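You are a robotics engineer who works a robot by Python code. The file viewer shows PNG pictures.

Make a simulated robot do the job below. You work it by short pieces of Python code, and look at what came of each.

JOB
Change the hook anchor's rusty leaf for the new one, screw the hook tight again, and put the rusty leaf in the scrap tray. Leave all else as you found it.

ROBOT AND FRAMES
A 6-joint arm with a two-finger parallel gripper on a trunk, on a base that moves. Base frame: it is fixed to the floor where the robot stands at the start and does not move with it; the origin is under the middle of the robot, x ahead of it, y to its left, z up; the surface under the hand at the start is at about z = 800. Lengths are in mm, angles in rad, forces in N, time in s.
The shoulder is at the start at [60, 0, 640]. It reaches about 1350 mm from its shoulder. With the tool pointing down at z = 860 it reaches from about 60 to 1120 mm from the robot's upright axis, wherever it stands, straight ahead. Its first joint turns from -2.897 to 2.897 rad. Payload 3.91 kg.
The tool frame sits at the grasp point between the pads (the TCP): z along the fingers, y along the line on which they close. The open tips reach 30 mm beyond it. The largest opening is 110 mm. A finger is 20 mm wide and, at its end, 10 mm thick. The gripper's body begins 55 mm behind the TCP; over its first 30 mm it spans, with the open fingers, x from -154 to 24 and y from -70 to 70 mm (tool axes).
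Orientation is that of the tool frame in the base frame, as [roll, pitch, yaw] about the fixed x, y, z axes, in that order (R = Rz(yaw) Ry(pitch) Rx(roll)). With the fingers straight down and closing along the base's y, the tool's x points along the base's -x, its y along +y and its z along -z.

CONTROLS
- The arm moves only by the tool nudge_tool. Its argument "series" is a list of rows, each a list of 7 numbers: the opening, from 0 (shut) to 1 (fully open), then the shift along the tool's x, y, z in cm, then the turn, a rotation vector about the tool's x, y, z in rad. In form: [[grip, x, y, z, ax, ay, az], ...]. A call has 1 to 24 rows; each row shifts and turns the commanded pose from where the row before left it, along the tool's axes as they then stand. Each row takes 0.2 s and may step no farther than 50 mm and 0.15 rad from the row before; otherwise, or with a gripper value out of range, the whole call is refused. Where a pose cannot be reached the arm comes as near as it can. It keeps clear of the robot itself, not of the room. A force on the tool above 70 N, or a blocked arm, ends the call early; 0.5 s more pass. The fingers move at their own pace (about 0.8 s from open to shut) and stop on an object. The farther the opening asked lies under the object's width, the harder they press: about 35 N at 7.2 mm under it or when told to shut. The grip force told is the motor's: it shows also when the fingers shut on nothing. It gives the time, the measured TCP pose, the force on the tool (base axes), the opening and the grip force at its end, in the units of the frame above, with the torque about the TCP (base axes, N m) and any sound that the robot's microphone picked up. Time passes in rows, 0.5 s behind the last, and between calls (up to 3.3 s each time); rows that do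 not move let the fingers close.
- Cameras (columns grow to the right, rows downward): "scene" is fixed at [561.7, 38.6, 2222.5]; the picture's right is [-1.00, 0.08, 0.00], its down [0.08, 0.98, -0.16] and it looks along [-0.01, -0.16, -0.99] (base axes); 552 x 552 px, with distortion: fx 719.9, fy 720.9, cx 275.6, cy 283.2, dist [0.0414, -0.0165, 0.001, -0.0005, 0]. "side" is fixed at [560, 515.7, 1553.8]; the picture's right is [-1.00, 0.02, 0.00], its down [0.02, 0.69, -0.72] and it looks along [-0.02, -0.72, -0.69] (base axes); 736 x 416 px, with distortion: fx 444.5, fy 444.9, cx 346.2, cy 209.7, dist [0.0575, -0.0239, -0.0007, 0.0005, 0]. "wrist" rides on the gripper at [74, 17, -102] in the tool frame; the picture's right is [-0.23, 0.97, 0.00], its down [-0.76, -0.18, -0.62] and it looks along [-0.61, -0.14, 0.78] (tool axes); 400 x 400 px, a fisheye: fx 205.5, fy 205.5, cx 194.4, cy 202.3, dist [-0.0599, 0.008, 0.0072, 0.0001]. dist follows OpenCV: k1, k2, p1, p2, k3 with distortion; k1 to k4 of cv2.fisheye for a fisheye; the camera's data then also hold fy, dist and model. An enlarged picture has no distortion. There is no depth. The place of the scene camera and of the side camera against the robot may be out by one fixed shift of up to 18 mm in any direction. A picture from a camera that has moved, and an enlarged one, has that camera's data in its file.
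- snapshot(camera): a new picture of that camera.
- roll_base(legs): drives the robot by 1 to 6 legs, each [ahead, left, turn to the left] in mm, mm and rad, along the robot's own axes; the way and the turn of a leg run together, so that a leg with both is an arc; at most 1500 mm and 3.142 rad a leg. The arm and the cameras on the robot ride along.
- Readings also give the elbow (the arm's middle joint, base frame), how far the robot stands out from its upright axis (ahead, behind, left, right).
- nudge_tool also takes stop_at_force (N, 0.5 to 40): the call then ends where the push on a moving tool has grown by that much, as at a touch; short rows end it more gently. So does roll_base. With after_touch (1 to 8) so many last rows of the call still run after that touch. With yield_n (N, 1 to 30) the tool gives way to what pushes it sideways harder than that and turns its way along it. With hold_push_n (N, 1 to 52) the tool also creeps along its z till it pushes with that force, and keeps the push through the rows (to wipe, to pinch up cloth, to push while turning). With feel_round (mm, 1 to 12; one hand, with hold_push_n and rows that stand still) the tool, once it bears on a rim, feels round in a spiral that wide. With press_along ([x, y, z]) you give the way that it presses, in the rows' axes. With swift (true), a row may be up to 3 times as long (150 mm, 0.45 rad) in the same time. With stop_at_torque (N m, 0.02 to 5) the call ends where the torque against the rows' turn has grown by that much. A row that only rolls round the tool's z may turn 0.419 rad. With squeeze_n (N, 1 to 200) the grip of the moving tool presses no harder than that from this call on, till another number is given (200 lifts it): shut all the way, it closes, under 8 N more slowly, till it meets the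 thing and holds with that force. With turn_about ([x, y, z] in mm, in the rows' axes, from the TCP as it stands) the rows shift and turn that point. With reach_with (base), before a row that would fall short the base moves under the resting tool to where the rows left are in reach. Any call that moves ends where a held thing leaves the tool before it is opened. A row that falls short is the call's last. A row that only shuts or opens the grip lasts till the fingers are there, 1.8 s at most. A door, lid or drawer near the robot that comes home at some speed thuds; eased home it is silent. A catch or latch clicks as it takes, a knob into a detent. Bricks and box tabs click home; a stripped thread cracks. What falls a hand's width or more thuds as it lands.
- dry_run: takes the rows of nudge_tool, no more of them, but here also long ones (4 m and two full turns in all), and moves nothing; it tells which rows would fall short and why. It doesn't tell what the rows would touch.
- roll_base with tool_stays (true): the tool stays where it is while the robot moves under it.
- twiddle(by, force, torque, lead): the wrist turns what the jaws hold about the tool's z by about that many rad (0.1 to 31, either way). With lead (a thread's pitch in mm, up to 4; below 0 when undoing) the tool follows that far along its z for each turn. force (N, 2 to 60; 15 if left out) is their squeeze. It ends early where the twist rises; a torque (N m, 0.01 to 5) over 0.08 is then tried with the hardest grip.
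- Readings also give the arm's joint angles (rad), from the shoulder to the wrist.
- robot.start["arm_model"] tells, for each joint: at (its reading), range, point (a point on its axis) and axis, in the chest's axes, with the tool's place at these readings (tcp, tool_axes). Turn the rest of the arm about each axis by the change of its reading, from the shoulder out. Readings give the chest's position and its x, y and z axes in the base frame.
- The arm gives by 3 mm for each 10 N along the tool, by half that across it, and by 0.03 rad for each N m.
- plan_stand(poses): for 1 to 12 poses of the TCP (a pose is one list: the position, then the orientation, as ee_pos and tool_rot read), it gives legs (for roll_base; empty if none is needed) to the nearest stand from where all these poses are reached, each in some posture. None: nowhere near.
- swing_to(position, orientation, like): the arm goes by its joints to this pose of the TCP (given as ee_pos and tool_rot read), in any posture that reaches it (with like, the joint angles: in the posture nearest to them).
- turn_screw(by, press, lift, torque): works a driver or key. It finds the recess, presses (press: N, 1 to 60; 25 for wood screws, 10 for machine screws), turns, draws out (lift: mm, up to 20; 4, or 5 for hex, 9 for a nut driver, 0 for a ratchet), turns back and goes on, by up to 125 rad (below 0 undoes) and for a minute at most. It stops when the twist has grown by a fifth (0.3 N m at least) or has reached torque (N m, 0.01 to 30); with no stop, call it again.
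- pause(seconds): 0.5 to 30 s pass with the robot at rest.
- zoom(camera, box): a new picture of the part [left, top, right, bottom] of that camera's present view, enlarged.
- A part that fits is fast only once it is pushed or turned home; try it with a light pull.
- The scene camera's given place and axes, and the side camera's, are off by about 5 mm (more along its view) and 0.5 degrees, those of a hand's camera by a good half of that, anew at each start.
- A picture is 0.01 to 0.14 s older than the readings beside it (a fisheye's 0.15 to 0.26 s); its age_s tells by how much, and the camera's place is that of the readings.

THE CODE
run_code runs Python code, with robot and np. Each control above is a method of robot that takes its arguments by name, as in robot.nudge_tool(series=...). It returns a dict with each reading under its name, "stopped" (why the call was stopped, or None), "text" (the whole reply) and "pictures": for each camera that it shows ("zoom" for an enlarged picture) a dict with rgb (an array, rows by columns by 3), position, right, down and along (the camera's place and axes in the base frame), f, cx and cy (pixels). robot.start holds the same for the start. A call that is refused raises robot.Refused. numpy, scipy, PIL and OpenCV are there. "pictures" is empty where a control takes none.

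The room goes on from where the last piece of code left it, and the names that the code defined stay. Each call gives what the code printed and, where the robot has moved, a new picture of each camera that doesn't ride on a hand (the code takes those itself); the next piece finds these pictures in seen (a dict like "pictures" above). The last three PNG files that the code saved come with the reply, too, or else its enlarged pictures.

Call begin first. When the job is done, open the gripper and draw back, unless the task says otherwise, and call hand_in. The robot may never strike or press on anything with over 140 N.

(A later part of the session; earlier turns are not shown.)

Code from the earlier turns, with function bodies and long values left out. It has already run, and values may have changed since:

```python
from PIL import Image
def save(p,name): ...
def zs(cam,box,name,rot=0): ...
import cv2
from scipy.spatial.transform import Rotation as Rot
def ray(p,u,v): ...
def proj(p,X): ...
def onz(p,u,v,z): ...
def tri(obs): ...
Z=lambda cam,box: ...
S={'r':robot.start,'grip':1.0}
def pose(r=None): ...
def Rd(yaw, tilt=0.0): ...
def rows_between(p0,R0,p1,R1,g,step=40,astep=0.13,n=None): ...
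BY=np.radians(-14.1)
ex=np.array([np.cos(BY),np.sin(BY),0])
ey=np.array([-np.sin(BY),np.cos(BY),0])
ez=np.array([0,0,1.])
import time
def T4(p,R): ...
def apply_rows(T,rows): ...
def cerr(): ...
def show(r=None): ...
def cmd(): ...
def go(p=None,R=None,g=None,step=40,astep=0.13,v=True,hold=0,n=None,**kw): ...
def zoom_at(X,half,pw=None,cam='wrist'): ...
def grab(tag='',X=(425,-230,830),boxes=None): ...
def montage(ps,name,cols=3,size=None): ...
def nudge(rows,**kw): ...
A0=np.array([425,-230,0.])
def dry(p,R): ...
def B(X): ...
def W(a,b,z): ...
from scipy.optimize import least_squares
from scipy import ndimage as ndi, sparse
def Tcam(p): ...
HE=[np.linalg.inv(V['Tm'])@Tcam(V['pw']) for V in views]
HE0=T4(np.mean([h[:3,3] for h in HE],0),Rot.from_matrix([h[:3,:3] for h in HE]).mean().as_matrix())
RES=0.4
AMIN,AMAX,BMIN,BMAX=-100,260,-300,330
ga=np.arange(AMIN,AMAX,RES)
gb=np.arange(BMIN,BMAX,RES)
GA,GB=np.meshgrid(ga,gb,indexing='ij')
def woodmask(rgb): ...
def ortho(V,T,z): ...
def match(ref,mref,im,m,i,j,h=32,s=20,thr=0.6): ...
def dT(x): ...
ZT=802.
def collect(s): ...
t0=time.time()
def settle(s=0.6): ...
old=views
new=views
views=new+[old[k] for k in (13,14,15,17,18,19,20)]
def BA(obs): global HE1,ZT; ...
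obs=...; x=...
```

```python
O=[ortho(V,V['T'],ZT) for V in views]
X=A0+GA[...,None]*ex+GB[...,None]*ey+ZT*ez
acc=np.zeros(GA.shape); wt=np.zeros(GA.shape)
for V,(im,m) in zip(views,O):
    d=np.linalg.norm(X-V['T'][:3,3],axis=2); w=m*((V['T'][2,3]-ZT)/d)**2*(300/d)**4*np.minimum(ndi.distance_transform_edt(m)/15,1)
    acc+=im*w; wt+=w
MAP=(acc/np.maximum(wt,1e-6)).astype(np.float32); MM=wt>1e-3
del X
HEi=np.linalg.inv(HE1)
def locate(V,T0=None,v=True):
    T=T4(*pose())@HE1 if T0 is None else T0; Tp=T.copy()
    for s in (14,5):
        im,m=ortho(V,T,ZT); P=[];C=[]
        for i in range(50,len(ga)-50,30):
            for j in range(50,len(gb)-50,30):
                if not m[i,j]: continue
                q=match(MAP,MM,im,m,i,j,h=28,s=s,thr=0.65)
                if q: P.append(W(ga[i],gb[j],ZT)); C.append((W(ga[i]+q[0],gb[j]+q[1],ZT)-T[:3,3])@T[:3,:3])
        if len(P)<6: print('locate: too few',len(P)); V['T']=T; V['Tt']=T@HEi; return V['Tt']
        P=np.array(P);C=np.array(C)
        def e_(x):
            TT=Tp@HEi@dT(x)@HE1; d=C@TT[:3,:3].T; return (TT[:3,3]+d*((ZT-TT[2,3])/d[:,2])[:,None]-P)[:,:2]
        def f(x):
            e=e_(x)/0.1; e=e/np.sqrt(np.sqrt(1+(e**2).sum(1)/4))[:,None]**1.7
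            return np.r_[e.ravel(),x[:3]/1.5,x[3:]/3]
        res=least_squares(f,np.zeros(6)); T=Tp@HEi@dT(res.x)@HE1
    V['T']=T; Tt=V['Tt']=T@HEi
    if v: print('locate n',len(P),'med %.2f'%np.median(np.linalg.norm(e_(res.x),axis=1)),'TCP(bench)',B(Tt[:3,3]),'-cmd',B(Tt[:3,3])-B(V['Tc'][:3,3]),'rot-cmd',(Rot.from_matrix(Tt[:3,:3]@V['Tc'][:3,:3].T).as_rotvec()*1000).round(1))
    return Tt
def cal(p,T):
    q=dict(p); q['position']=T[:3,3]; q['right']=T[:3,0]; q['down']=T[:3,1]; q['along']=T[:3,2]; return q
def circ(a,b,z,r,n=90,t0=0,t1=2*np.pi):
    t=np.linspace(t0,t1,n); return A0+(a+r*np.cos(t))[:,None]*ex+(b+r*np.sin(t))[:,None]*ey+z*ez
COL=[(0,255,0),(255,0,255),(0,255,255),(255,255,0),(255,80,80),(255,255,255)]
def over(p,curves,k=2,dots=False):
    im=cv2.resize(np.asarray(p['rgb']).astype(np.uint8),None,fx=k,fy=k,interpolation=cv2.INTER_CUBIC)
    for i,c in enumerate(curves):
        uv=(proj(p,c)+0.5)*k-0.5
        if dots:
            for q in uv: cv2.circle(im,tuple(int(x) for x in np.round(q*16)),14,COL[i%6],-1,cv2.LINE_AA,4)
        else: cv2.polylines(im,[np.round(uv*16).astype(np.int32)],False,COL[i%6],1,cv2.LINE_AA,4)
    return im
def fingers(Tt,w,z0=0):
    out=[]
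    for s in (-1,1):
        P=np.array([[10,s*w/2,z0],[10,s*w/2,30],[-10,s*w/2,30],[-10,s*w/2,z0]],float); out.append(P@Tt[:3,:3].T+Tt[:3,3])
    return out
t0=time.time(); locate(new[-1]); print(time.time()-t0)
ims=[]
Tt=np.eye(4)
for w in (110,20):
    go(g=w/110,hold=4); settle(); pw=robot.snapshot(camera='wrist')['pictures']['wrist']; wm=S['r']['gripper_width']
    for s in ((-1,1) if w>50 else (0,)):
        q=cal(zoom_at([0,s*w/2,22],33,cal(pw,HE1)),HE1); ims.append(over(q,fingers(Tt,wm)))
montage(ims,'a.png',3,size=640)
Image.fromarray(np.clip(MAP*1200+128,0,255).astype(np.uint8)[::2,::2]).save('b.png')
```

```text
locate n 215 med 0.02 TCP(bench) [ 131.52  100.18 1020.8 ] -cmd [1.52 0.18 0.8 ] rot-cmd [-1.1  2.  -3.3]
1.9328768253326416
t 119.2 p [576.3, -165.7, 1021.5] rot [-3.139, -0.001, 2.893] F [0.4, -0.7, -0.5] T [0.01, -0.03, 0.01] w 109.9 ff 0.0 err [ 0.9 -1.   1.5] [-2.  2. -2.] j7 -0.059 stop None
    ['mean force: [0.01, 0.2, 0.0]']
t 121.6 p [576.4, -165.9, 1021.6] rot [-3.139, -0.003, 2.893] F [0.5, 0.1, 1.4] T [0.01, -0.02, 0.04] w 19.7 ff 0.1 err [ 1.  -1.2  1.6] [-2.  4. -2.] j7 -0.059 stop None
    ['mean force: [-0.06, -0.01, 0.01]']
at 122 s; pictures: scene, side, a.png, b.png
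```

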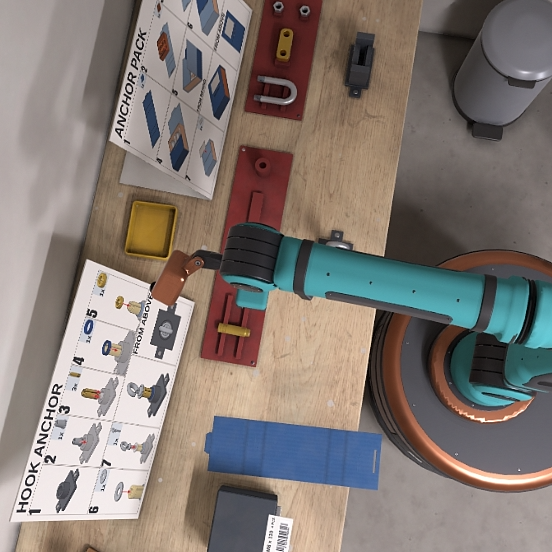

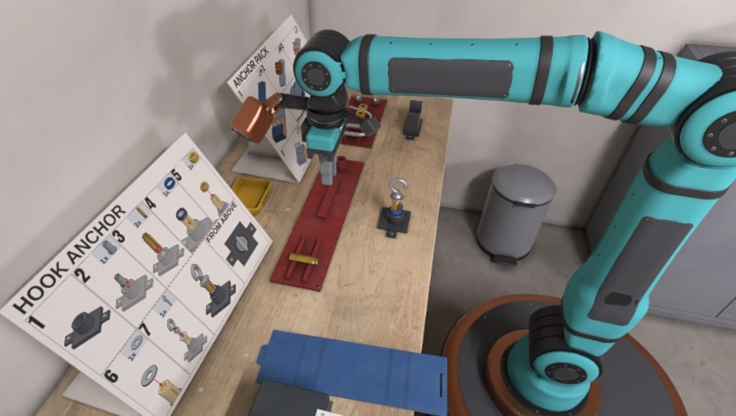

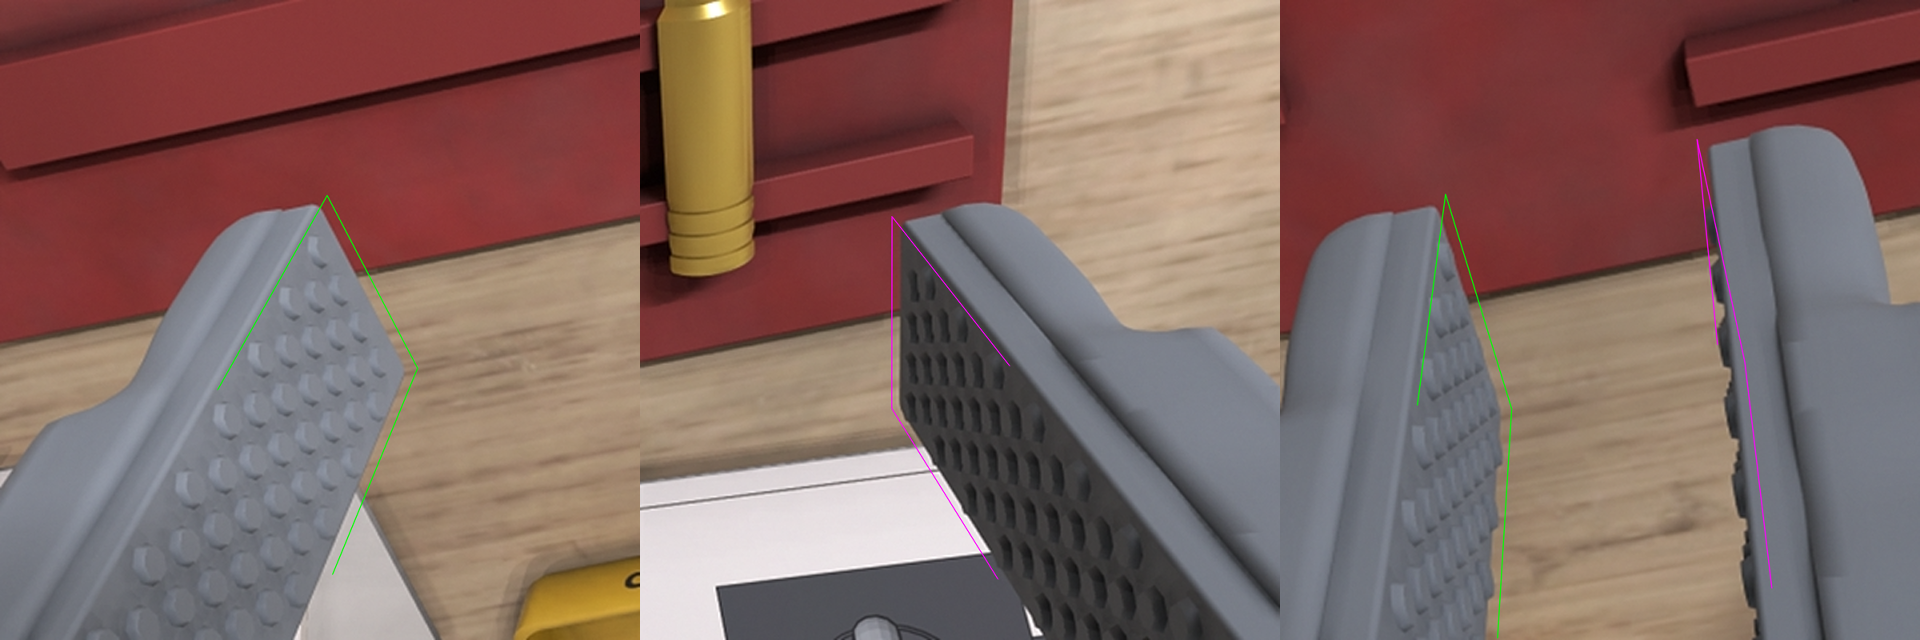

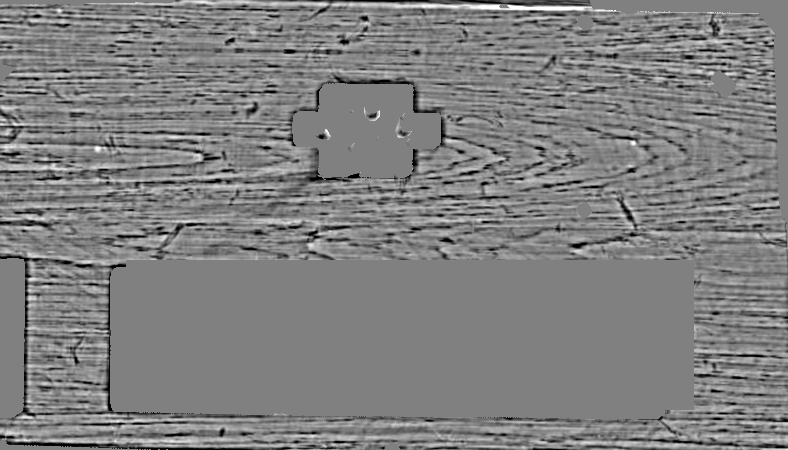

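```python
def edgefit(ps,fn,x0,free=None,rng=(5,3,2),v=True):
    # fn(x,p)-> list of 3D polylines ; fit to the strongest colour edges near them
    x=np.array(x0,float); free=list(range(len(x))) if free is None else free
    for s in rng:
        data=[]
        for p in ps:
            im=cv2.GaussianBlur(np.sqrt(p['rgb'].astype(np.float32)),(0,0),0.7); H,Wd=im.shape[:2]
            for ci,c in enumerate(fn(x,p)):
                uv=proj(p,c); t=np.gradient(uv,axis=0); t/=np.linalg.norm(t,axis=1)[:,None]+1e-9; nrm=np.stack([-t[:,1],t[:,0]],1)
                o=np.arange(-s-1,s+1.01,0.25); q=uv[:,None]+o[None,:,None]*nrm[:,None]
                pr=cv2.remap(im,q[...,0].astype(np.float32),q[...,1].astype(np.float32),cv2.INTER_CUBIC)
                g=np.linalg.norm(pr[:,8:]-pr[:,:-8],axis=2); k=g.argmax(1); gm=g.max(1)
                ok=(gm>0.5)&(k>0)&(k<g.shape[1]-1)&(q.min((1,2))>1)&(q[...,0].max(1)<Wd-2)&(q[...,1].max(1)<H-2)
                data.append((ci,p,ok,uv+o[4:-4][k][:,None]*nrm,nrm))
        def f(y):
            xx=x.copy(); xx[free]=y; out=[]; cache={}
            for ci,p,ok,tg,nrm in data:
                if id(p) not in cache: cache[id(p)]=fn(xx,p)
                out.append((((proj(p,cache[id(p)][ci])-tg)*nrm).sum(1))[ok])
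            return np.concatenate(out)
        res=least_squares(f,x[free],loss='cauchy',f_scale=0.4); x[free]=res.x
    if v: print('fit',x,'n',len(res.fun),'med px %.2f'%np.median(np.abs(res.fun)))
    return x
def near(p,a,b): 
    c=B(p['position']); return np.arctan2(c[1]-b,c[0]-a)
ps=[cal(V['zz'][0],V['T']) for V in new[:13]]+[cal(q,old[13]['T']) for q in old[13]['zz'][-3:]]
ca,cb=3.5,-6.5
cur=[circ(ca,cb,808,21),circ(ca,cb,829,21),circ(ca,cb,838,15),circ(ca,cb,876,17)]
montage([over(ps[k],cur) for k in (0,5,7,13,14,15)],'a.png',3,size=660)
```

```text
at 122 s; pictures: a.png
```

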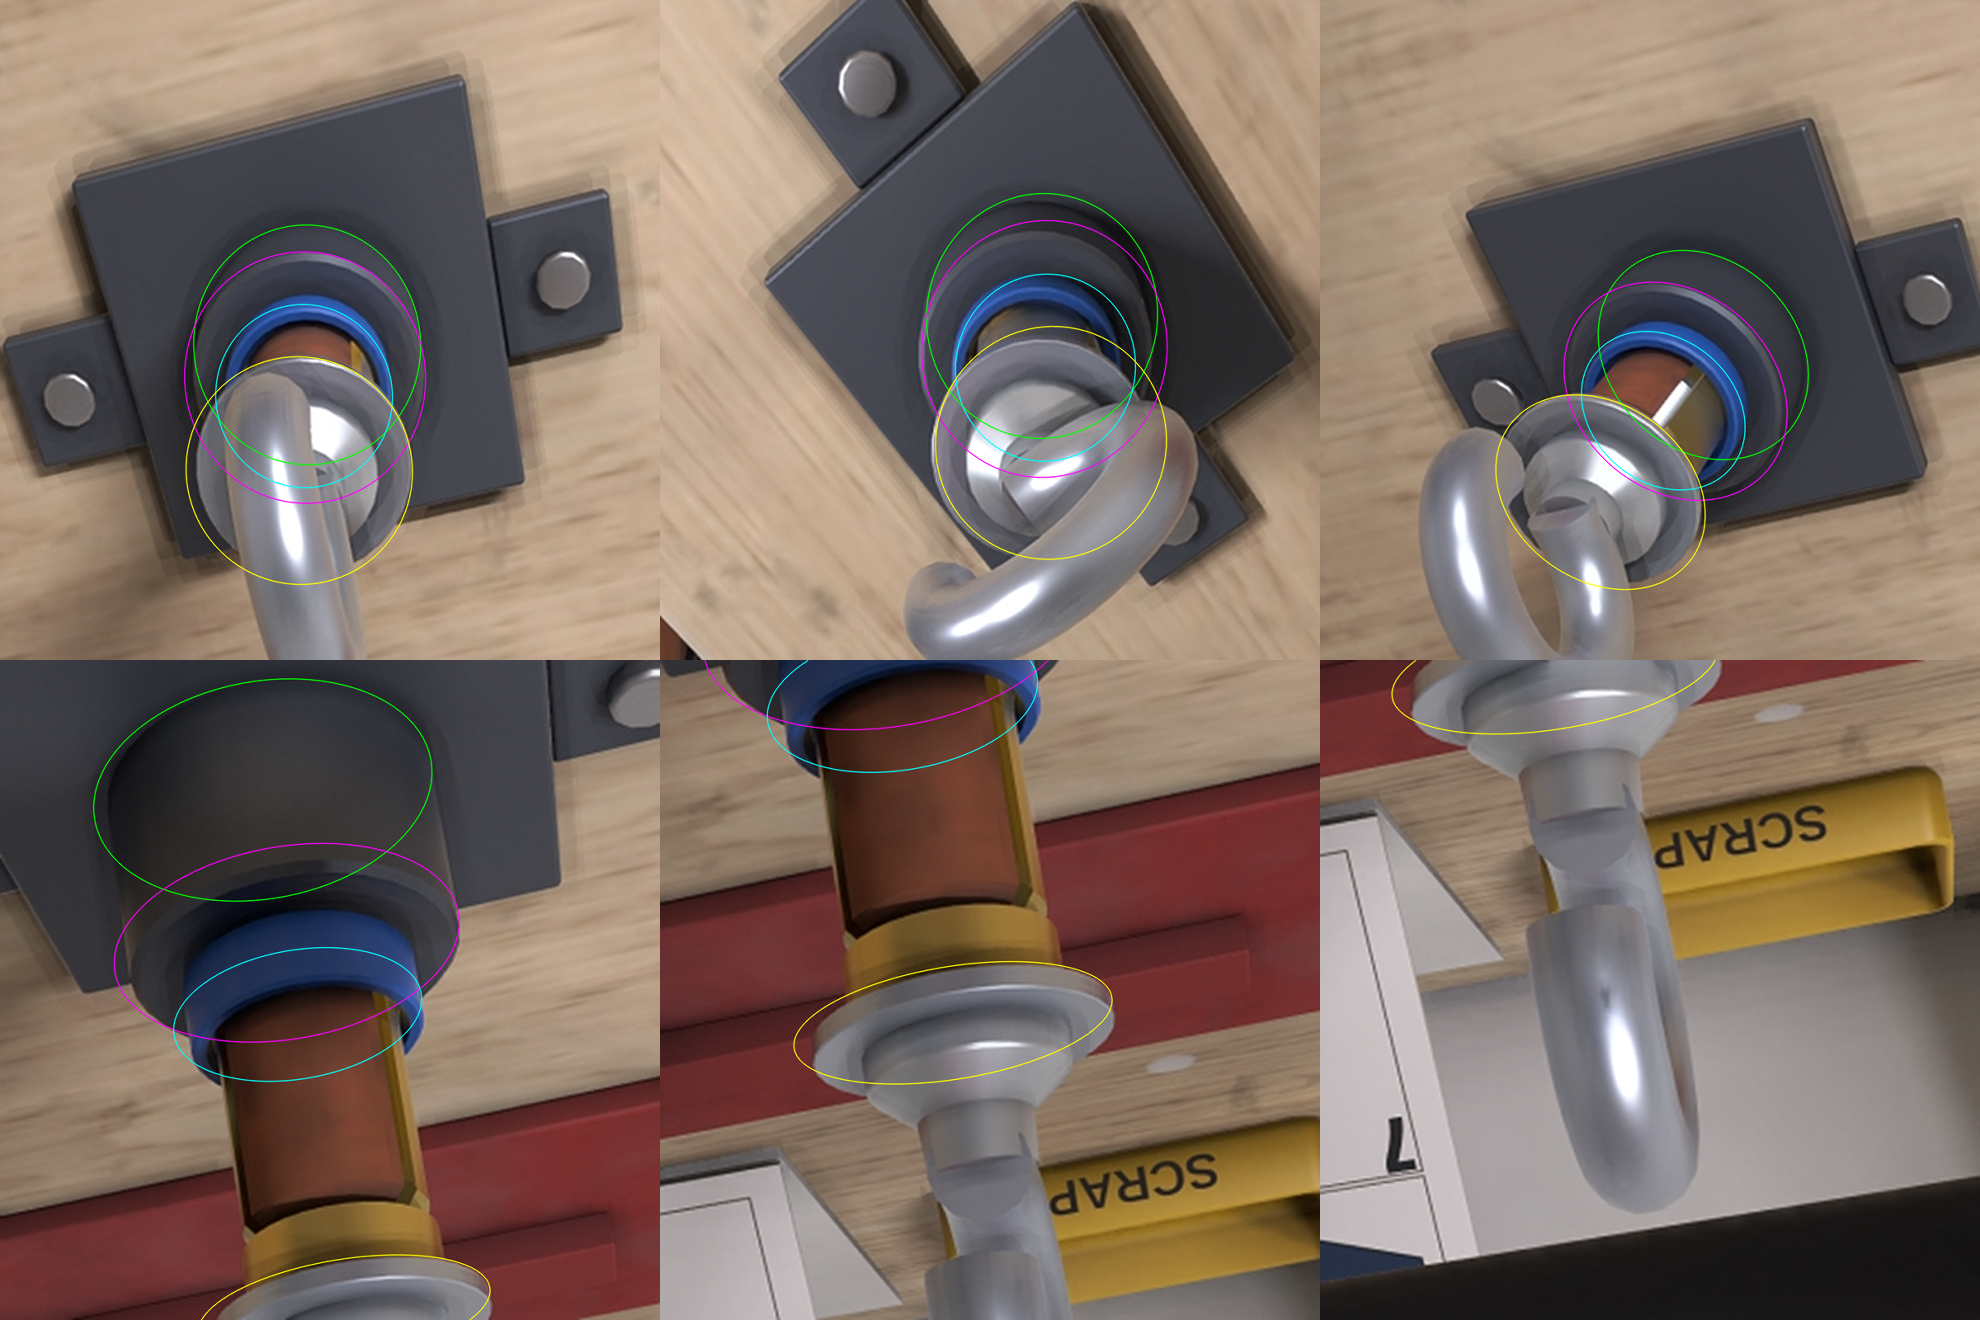

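```python
def arc(x,p,half=1.4,far=False,n=40):
    t=near(p,x[0],x[1])+(np.pi if far else 0); return circ(x[0],x[1],x[2],x[3],n,t-half,t+half)
pt=[cal(V['zz'][0],V['T']) for V in new[:12]]
ring0=edgefit(pt+ps[13:14],lambda x,p:[arc(x,p,1.3)],[4.2,-5.7,830,14.2],rng=(4,3,2))
hold=edgefit(pt+ps[13:14],lambda x,p:[arc(x,p,1.3)],[4.2,-5.7,829,20.2],rng=(3,2,1.5))
wash=edgefit(pt+ps[14:15],lambda x,p:[arc(x,p,1.3,True)],[4.2,-5.7,878,16],rng=(4,3,2))
wash0=edgefit(pt+ps[14:15],lambda x,p:[arc(x,p,1.3)],[4.2,-5.7,875.5,16],rng=(3,2,1.5))
def plate(x,p):
    c,s=np.cos(x[3]),np.sin(x[3]); out=[]; cam=B(p['position'])
    for k,(n,t) in enumerate((((c,s),(-s,c)),((-c,-s),(-s,c)),((-s,c),(c,s)),((s,-c),(c,s)))):
        if (cam[0]-x[0])*n[0]+(cam[1]-x[1])*n[1]>20: continue
        u=np.linspace(-30,30,30); out.append(np.array([W(x[0]+n[0]*x[4]+t[0]*q,x[1]+n[1]*x[4]+t[1]*q,x[2]) for q in u]))
    return out
pl=edgefit(pt,plate,[4.2,-5.7,806,-0.016,35],rng=(5,3,2))
def torus(x,p,t0=-2.0,t1=1.9):
    # x: a,b,zc,R,r,yaw ; outline of the tube as seen from the camera
    c=W(x[0],x[1],x[2]); h=np.cos(x[5])*ex+np.sin(x[5])*ey; t=np.linspace(t0,t1,50)
    P=c+x[3]*(np.sin(t)[:,None]*h+np.cos(t)[:,None]*ez); T=np.cos(t)[:,None]*h-np.sin(t)[:,None]*ez
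    n=np.cross(T,P-p['position']); n/=np.linalg.norm(n,axis=1)[:,None]
    return [P+x[4]*n,P-x[4]*n]
cur=lambda p:[circ(*ring0),circ(*hold),circ(*wash),circ(*wash0)]+torus([4.2,-5.7,911,18,6,0.1],p)
montage([over(ps[k],cur(ps[k])) for k in (0,5,7,12,14,15)],'a.png',3,size=660)
```

```text
fit [  3.1   -5.13 830.83  14.14] n 291 med px 0.73
fit [  4.09  -5.69 829.38  20.18] n 252 med px 0.49
fit [  2.29  -5.46 878.84  15.84] n 237 med px 0.33
fit [  3.3   -5.66 876.2   16.12] n 284 med px 0.39
fit [  5.14  -5.59 805.94  -0.01  35.2 ] n 421 med px 0.52
at 122 s; pictures: a.png
```

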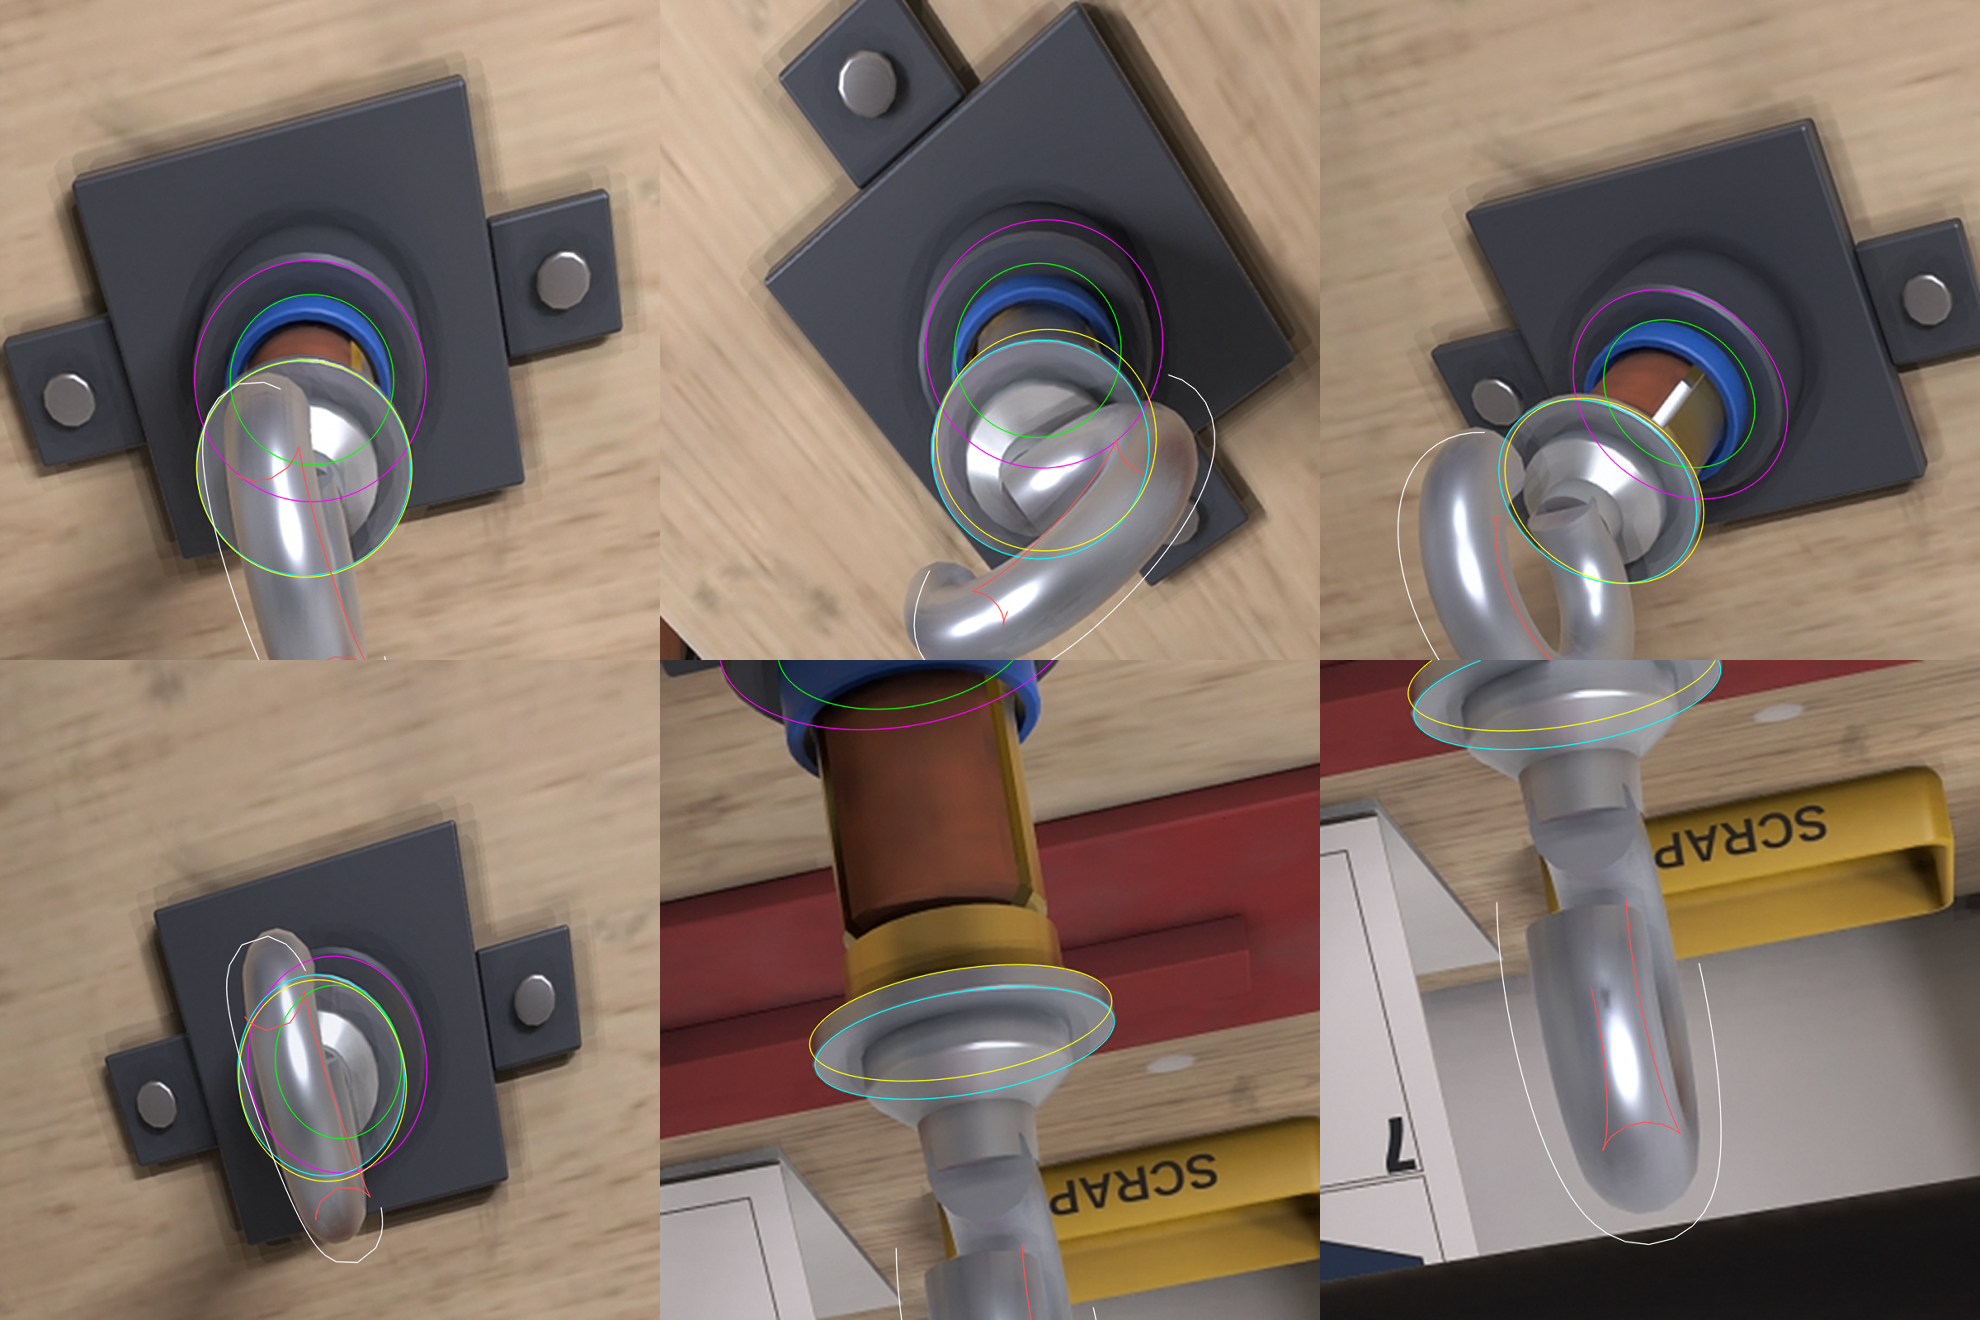

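```python
ring0=edgefit(pt+ps[13:14],lambda x,p:[arc(x,p,1.2)],[2.3,-5.5,830.5,14.0],rng=(3,2,1.5))
hold=edgefit(pt+ps[13:14],lambda x,p:[arc(x,p,1.3)],[2.3,-5.5,830,19.3],rng=(2,2,1.5))
pl=edgefit(pt,plate,[2.3,-5.5,806.3,-0.016,35],rng=(3,2,1.5))
hk=edgefit(pt+ps[12:13]+ps[15:16],lambda x,p:torus(x,p,-1.6,1.6),[2.3,-5.5,909.5,17.5,5,0.05],rng=(8,5,3,2))
cur=lambda p:[circ(*ring0),circ(*hold),circ(*wash)]+torus(hk,p)+plate(pl,p)
montage([over(ps[k],cur(ps[k])) for k in (0,5,7,12,13,15)],'a.png',3,size=660)
```

```text
fit [  2.27  -5.53 830.58  13.32] n 374 med px 0.51
fit [  2.26  -5.5  831.31  19.88] n 473 med px 0.25
fit [  2.34  -5.57 807.72  -0.02  34.9 ] n 487 med px 0.26
fit [  2.31  -5.46 909.93  16.75   5.45  -0.02] n 835 med px 0.51
at 122 s; pictures: a.png
```

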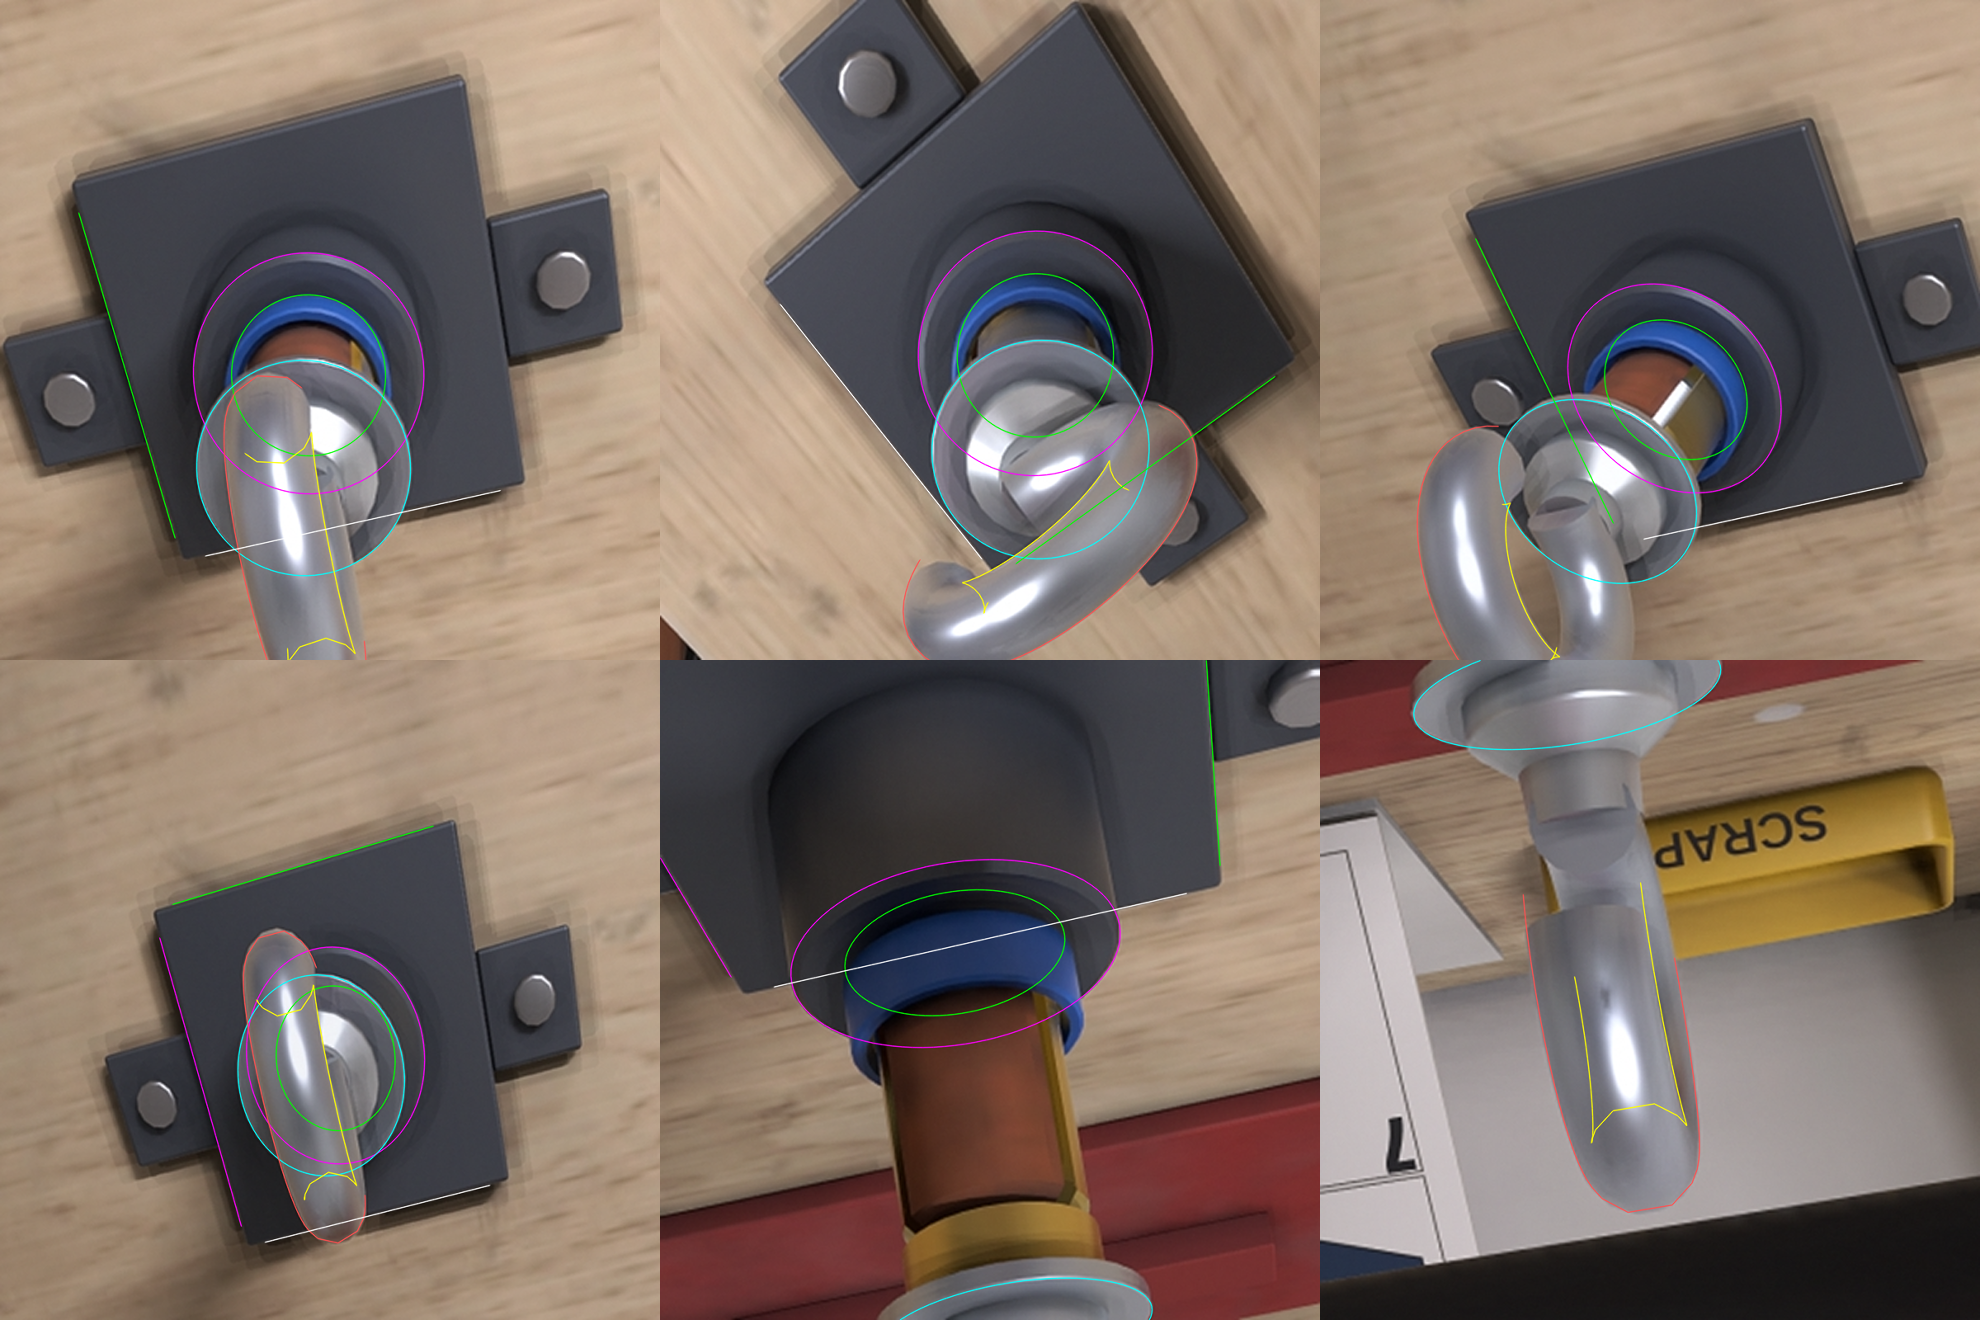

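```python
AX=np.array([2.3,-5.5]); PY=BY-0.017
pt_=[cal(V['zz'][0],V['T']) for V in (old[14],old[15],new[13])]
print(B(tri([(pt_[0],174,215),(pt_[1],218,237)])[0]))
X,e=tri([(pt_[0],174,216),(pt_[1],218,237)]); b_=B(X)
tube=edgefit(pt_,lambda x,p:[circ(x[0],x[1],x[2],x[3],60),arc([x[0],x[1],x[2],x[4]],p,1.5,True)],[b_[0],b_[1],b_[2],7.5,16],rng=(4,3,2))
pl_=[cal(V['zz'][0],V['T']) for V in (old[18],old[19],old[20],new[15])]
ims=[over(p,[circ(*tube[:4]),circ(*tube[:3],tube[4])]) for p in pt_]
montage(ims,'a.png',3,size=600)
montage(pl_,'b.png',2,size=800)
```

```text
[ 169.71 -162.26  840.03]
fit [ 169.73 -162.63  839.62    6.51   15.21] n 300 med px 0.23
at 122 s; pictures: a.png, b.png
```

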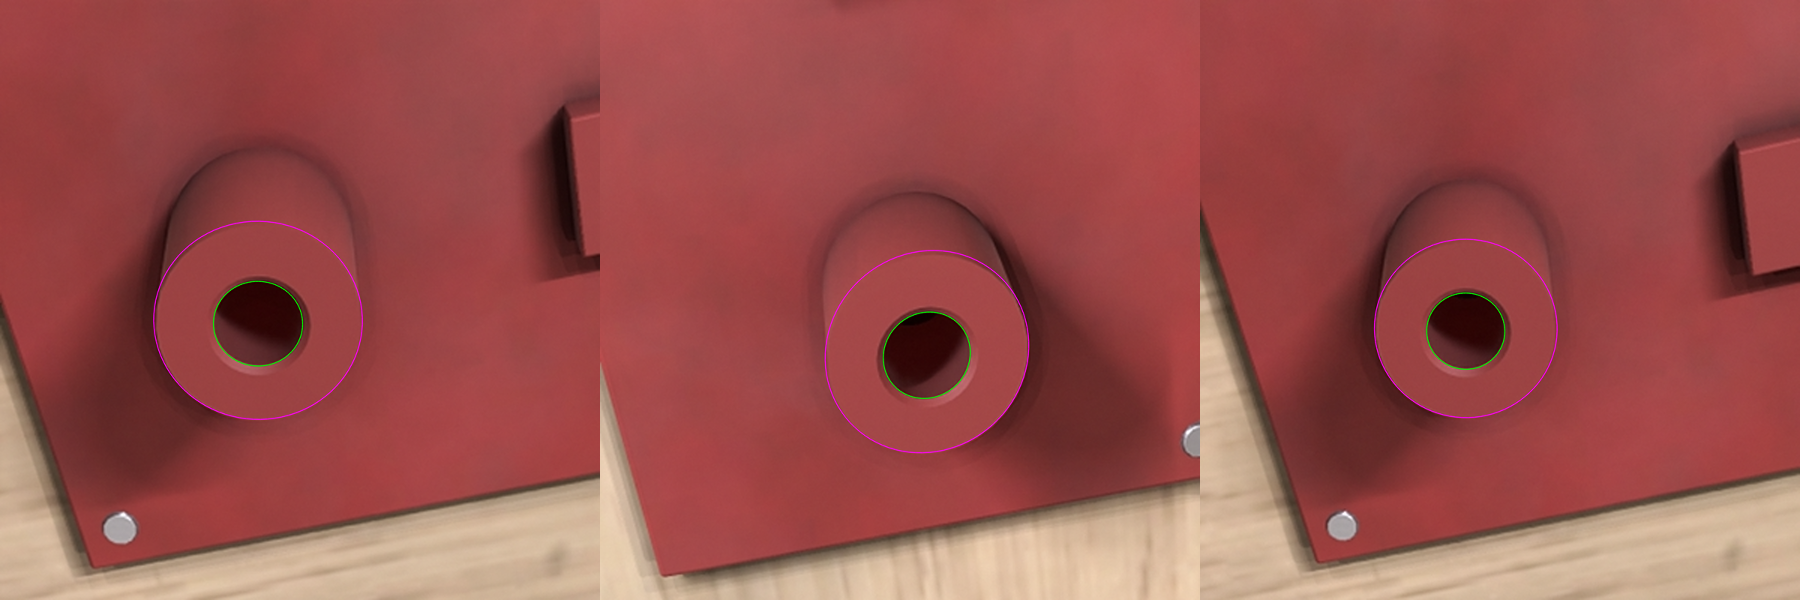

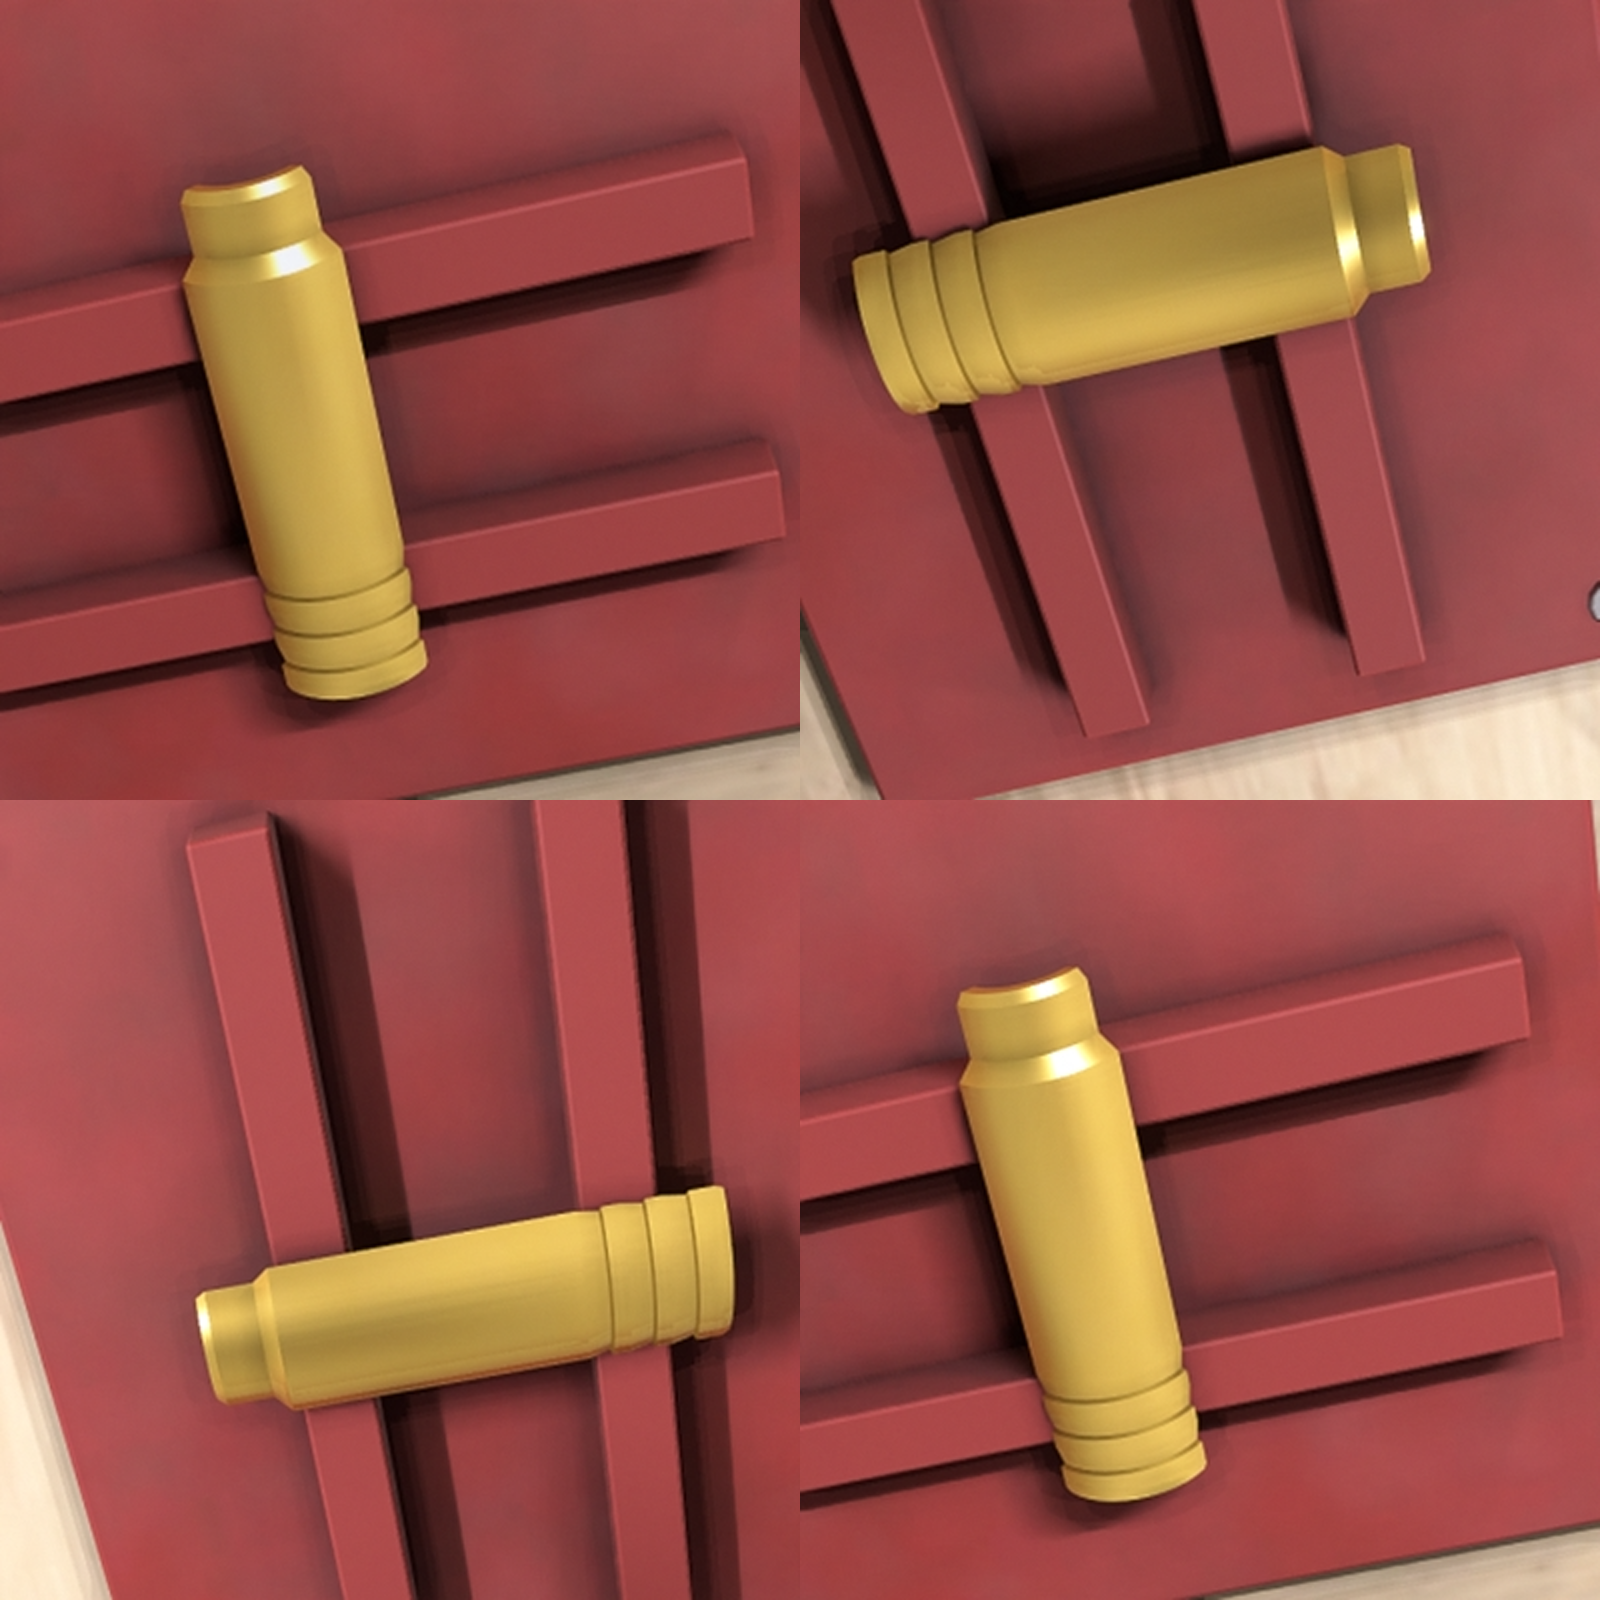

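```python
def T3(*o):
    X,e=tri([(p,u/2-0.25,v/2-0.25) for p,u,v in o]); return B(X),e
a,b,c,d=pl_
print('shoulder -b',T3((a,185,282),(b,522,147),(d,160,284)))
print('shoulder +b',T3((a,342,249),(c,268,468),(d,319,251)))
print('neck -b',T3((a,182,203),(b,598,145)))
print('neck +b',T3((a,312,178),(c,204,491)))
print('bottom -b',T3((a,286,683),(b,53,260)))
print('bottom +b',T3((a,427,658),(c,722,386)))
print('rail1',T3((a,744,156),(b,624,660)),T3((a,753,236),(b,559,675)))
print('rail2',T3((a,777,469),(b,349,723)),T3((a,784,536),(b,286,737)))
pb=[cal(V['zz'][0],V['T']) for V in (old[16],old[17],new[14],new[16],new[13],old[14])]
def bar(x,p):
    u=np.linspace(-110,30,80)
    return [np.array([W(x[0]+s*x[1]+x[3]*(q+40),q,x[2]) for q in u]) for s in (-1,1)]
br=edgefit(pb,bar,[171.5,10,812.5,0.016],free=[0,1],rng=(12,6,3,2))
montage([over(p,bar(br,p)) for p in pb],'a.png',3,size=600)
```

```text
shoulder -b (array([150.97, 160.57, 818.86]), [0.16, 0.15, 0.05])
shoulder +b (array([151.68, 178.08, 818.64]), [0.09, 0.19, 0.11])
neck -b (array([143.15, 162.57, 817.96]), [0.06, 0.06])
neck +b (array([143.78, 176.74, 818.4 ]), [0.05, 0.05])
bottom -b (array([203.18, 158.64, 816.29]), [0.44, 0.44])
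bottom +b (array([204.18, 175.84, 815.23]), [0.42, 0.42])
rail1 (array([152.94, 221.69, 815.33]), [0.02, 0.02]) (array([161.34, 221.55, 815.58]), [0.08, 0.08])
rail2 (array([188.8 , 221.18, 815.49]), [0.0, 0.0]) (array([197.25, 220.99, 815.67]), [0.08, 0.08])
fit [172.15  10.98 812.5    0.02] n 324 med px 0.47
at 122 s; pictures: a.png
```

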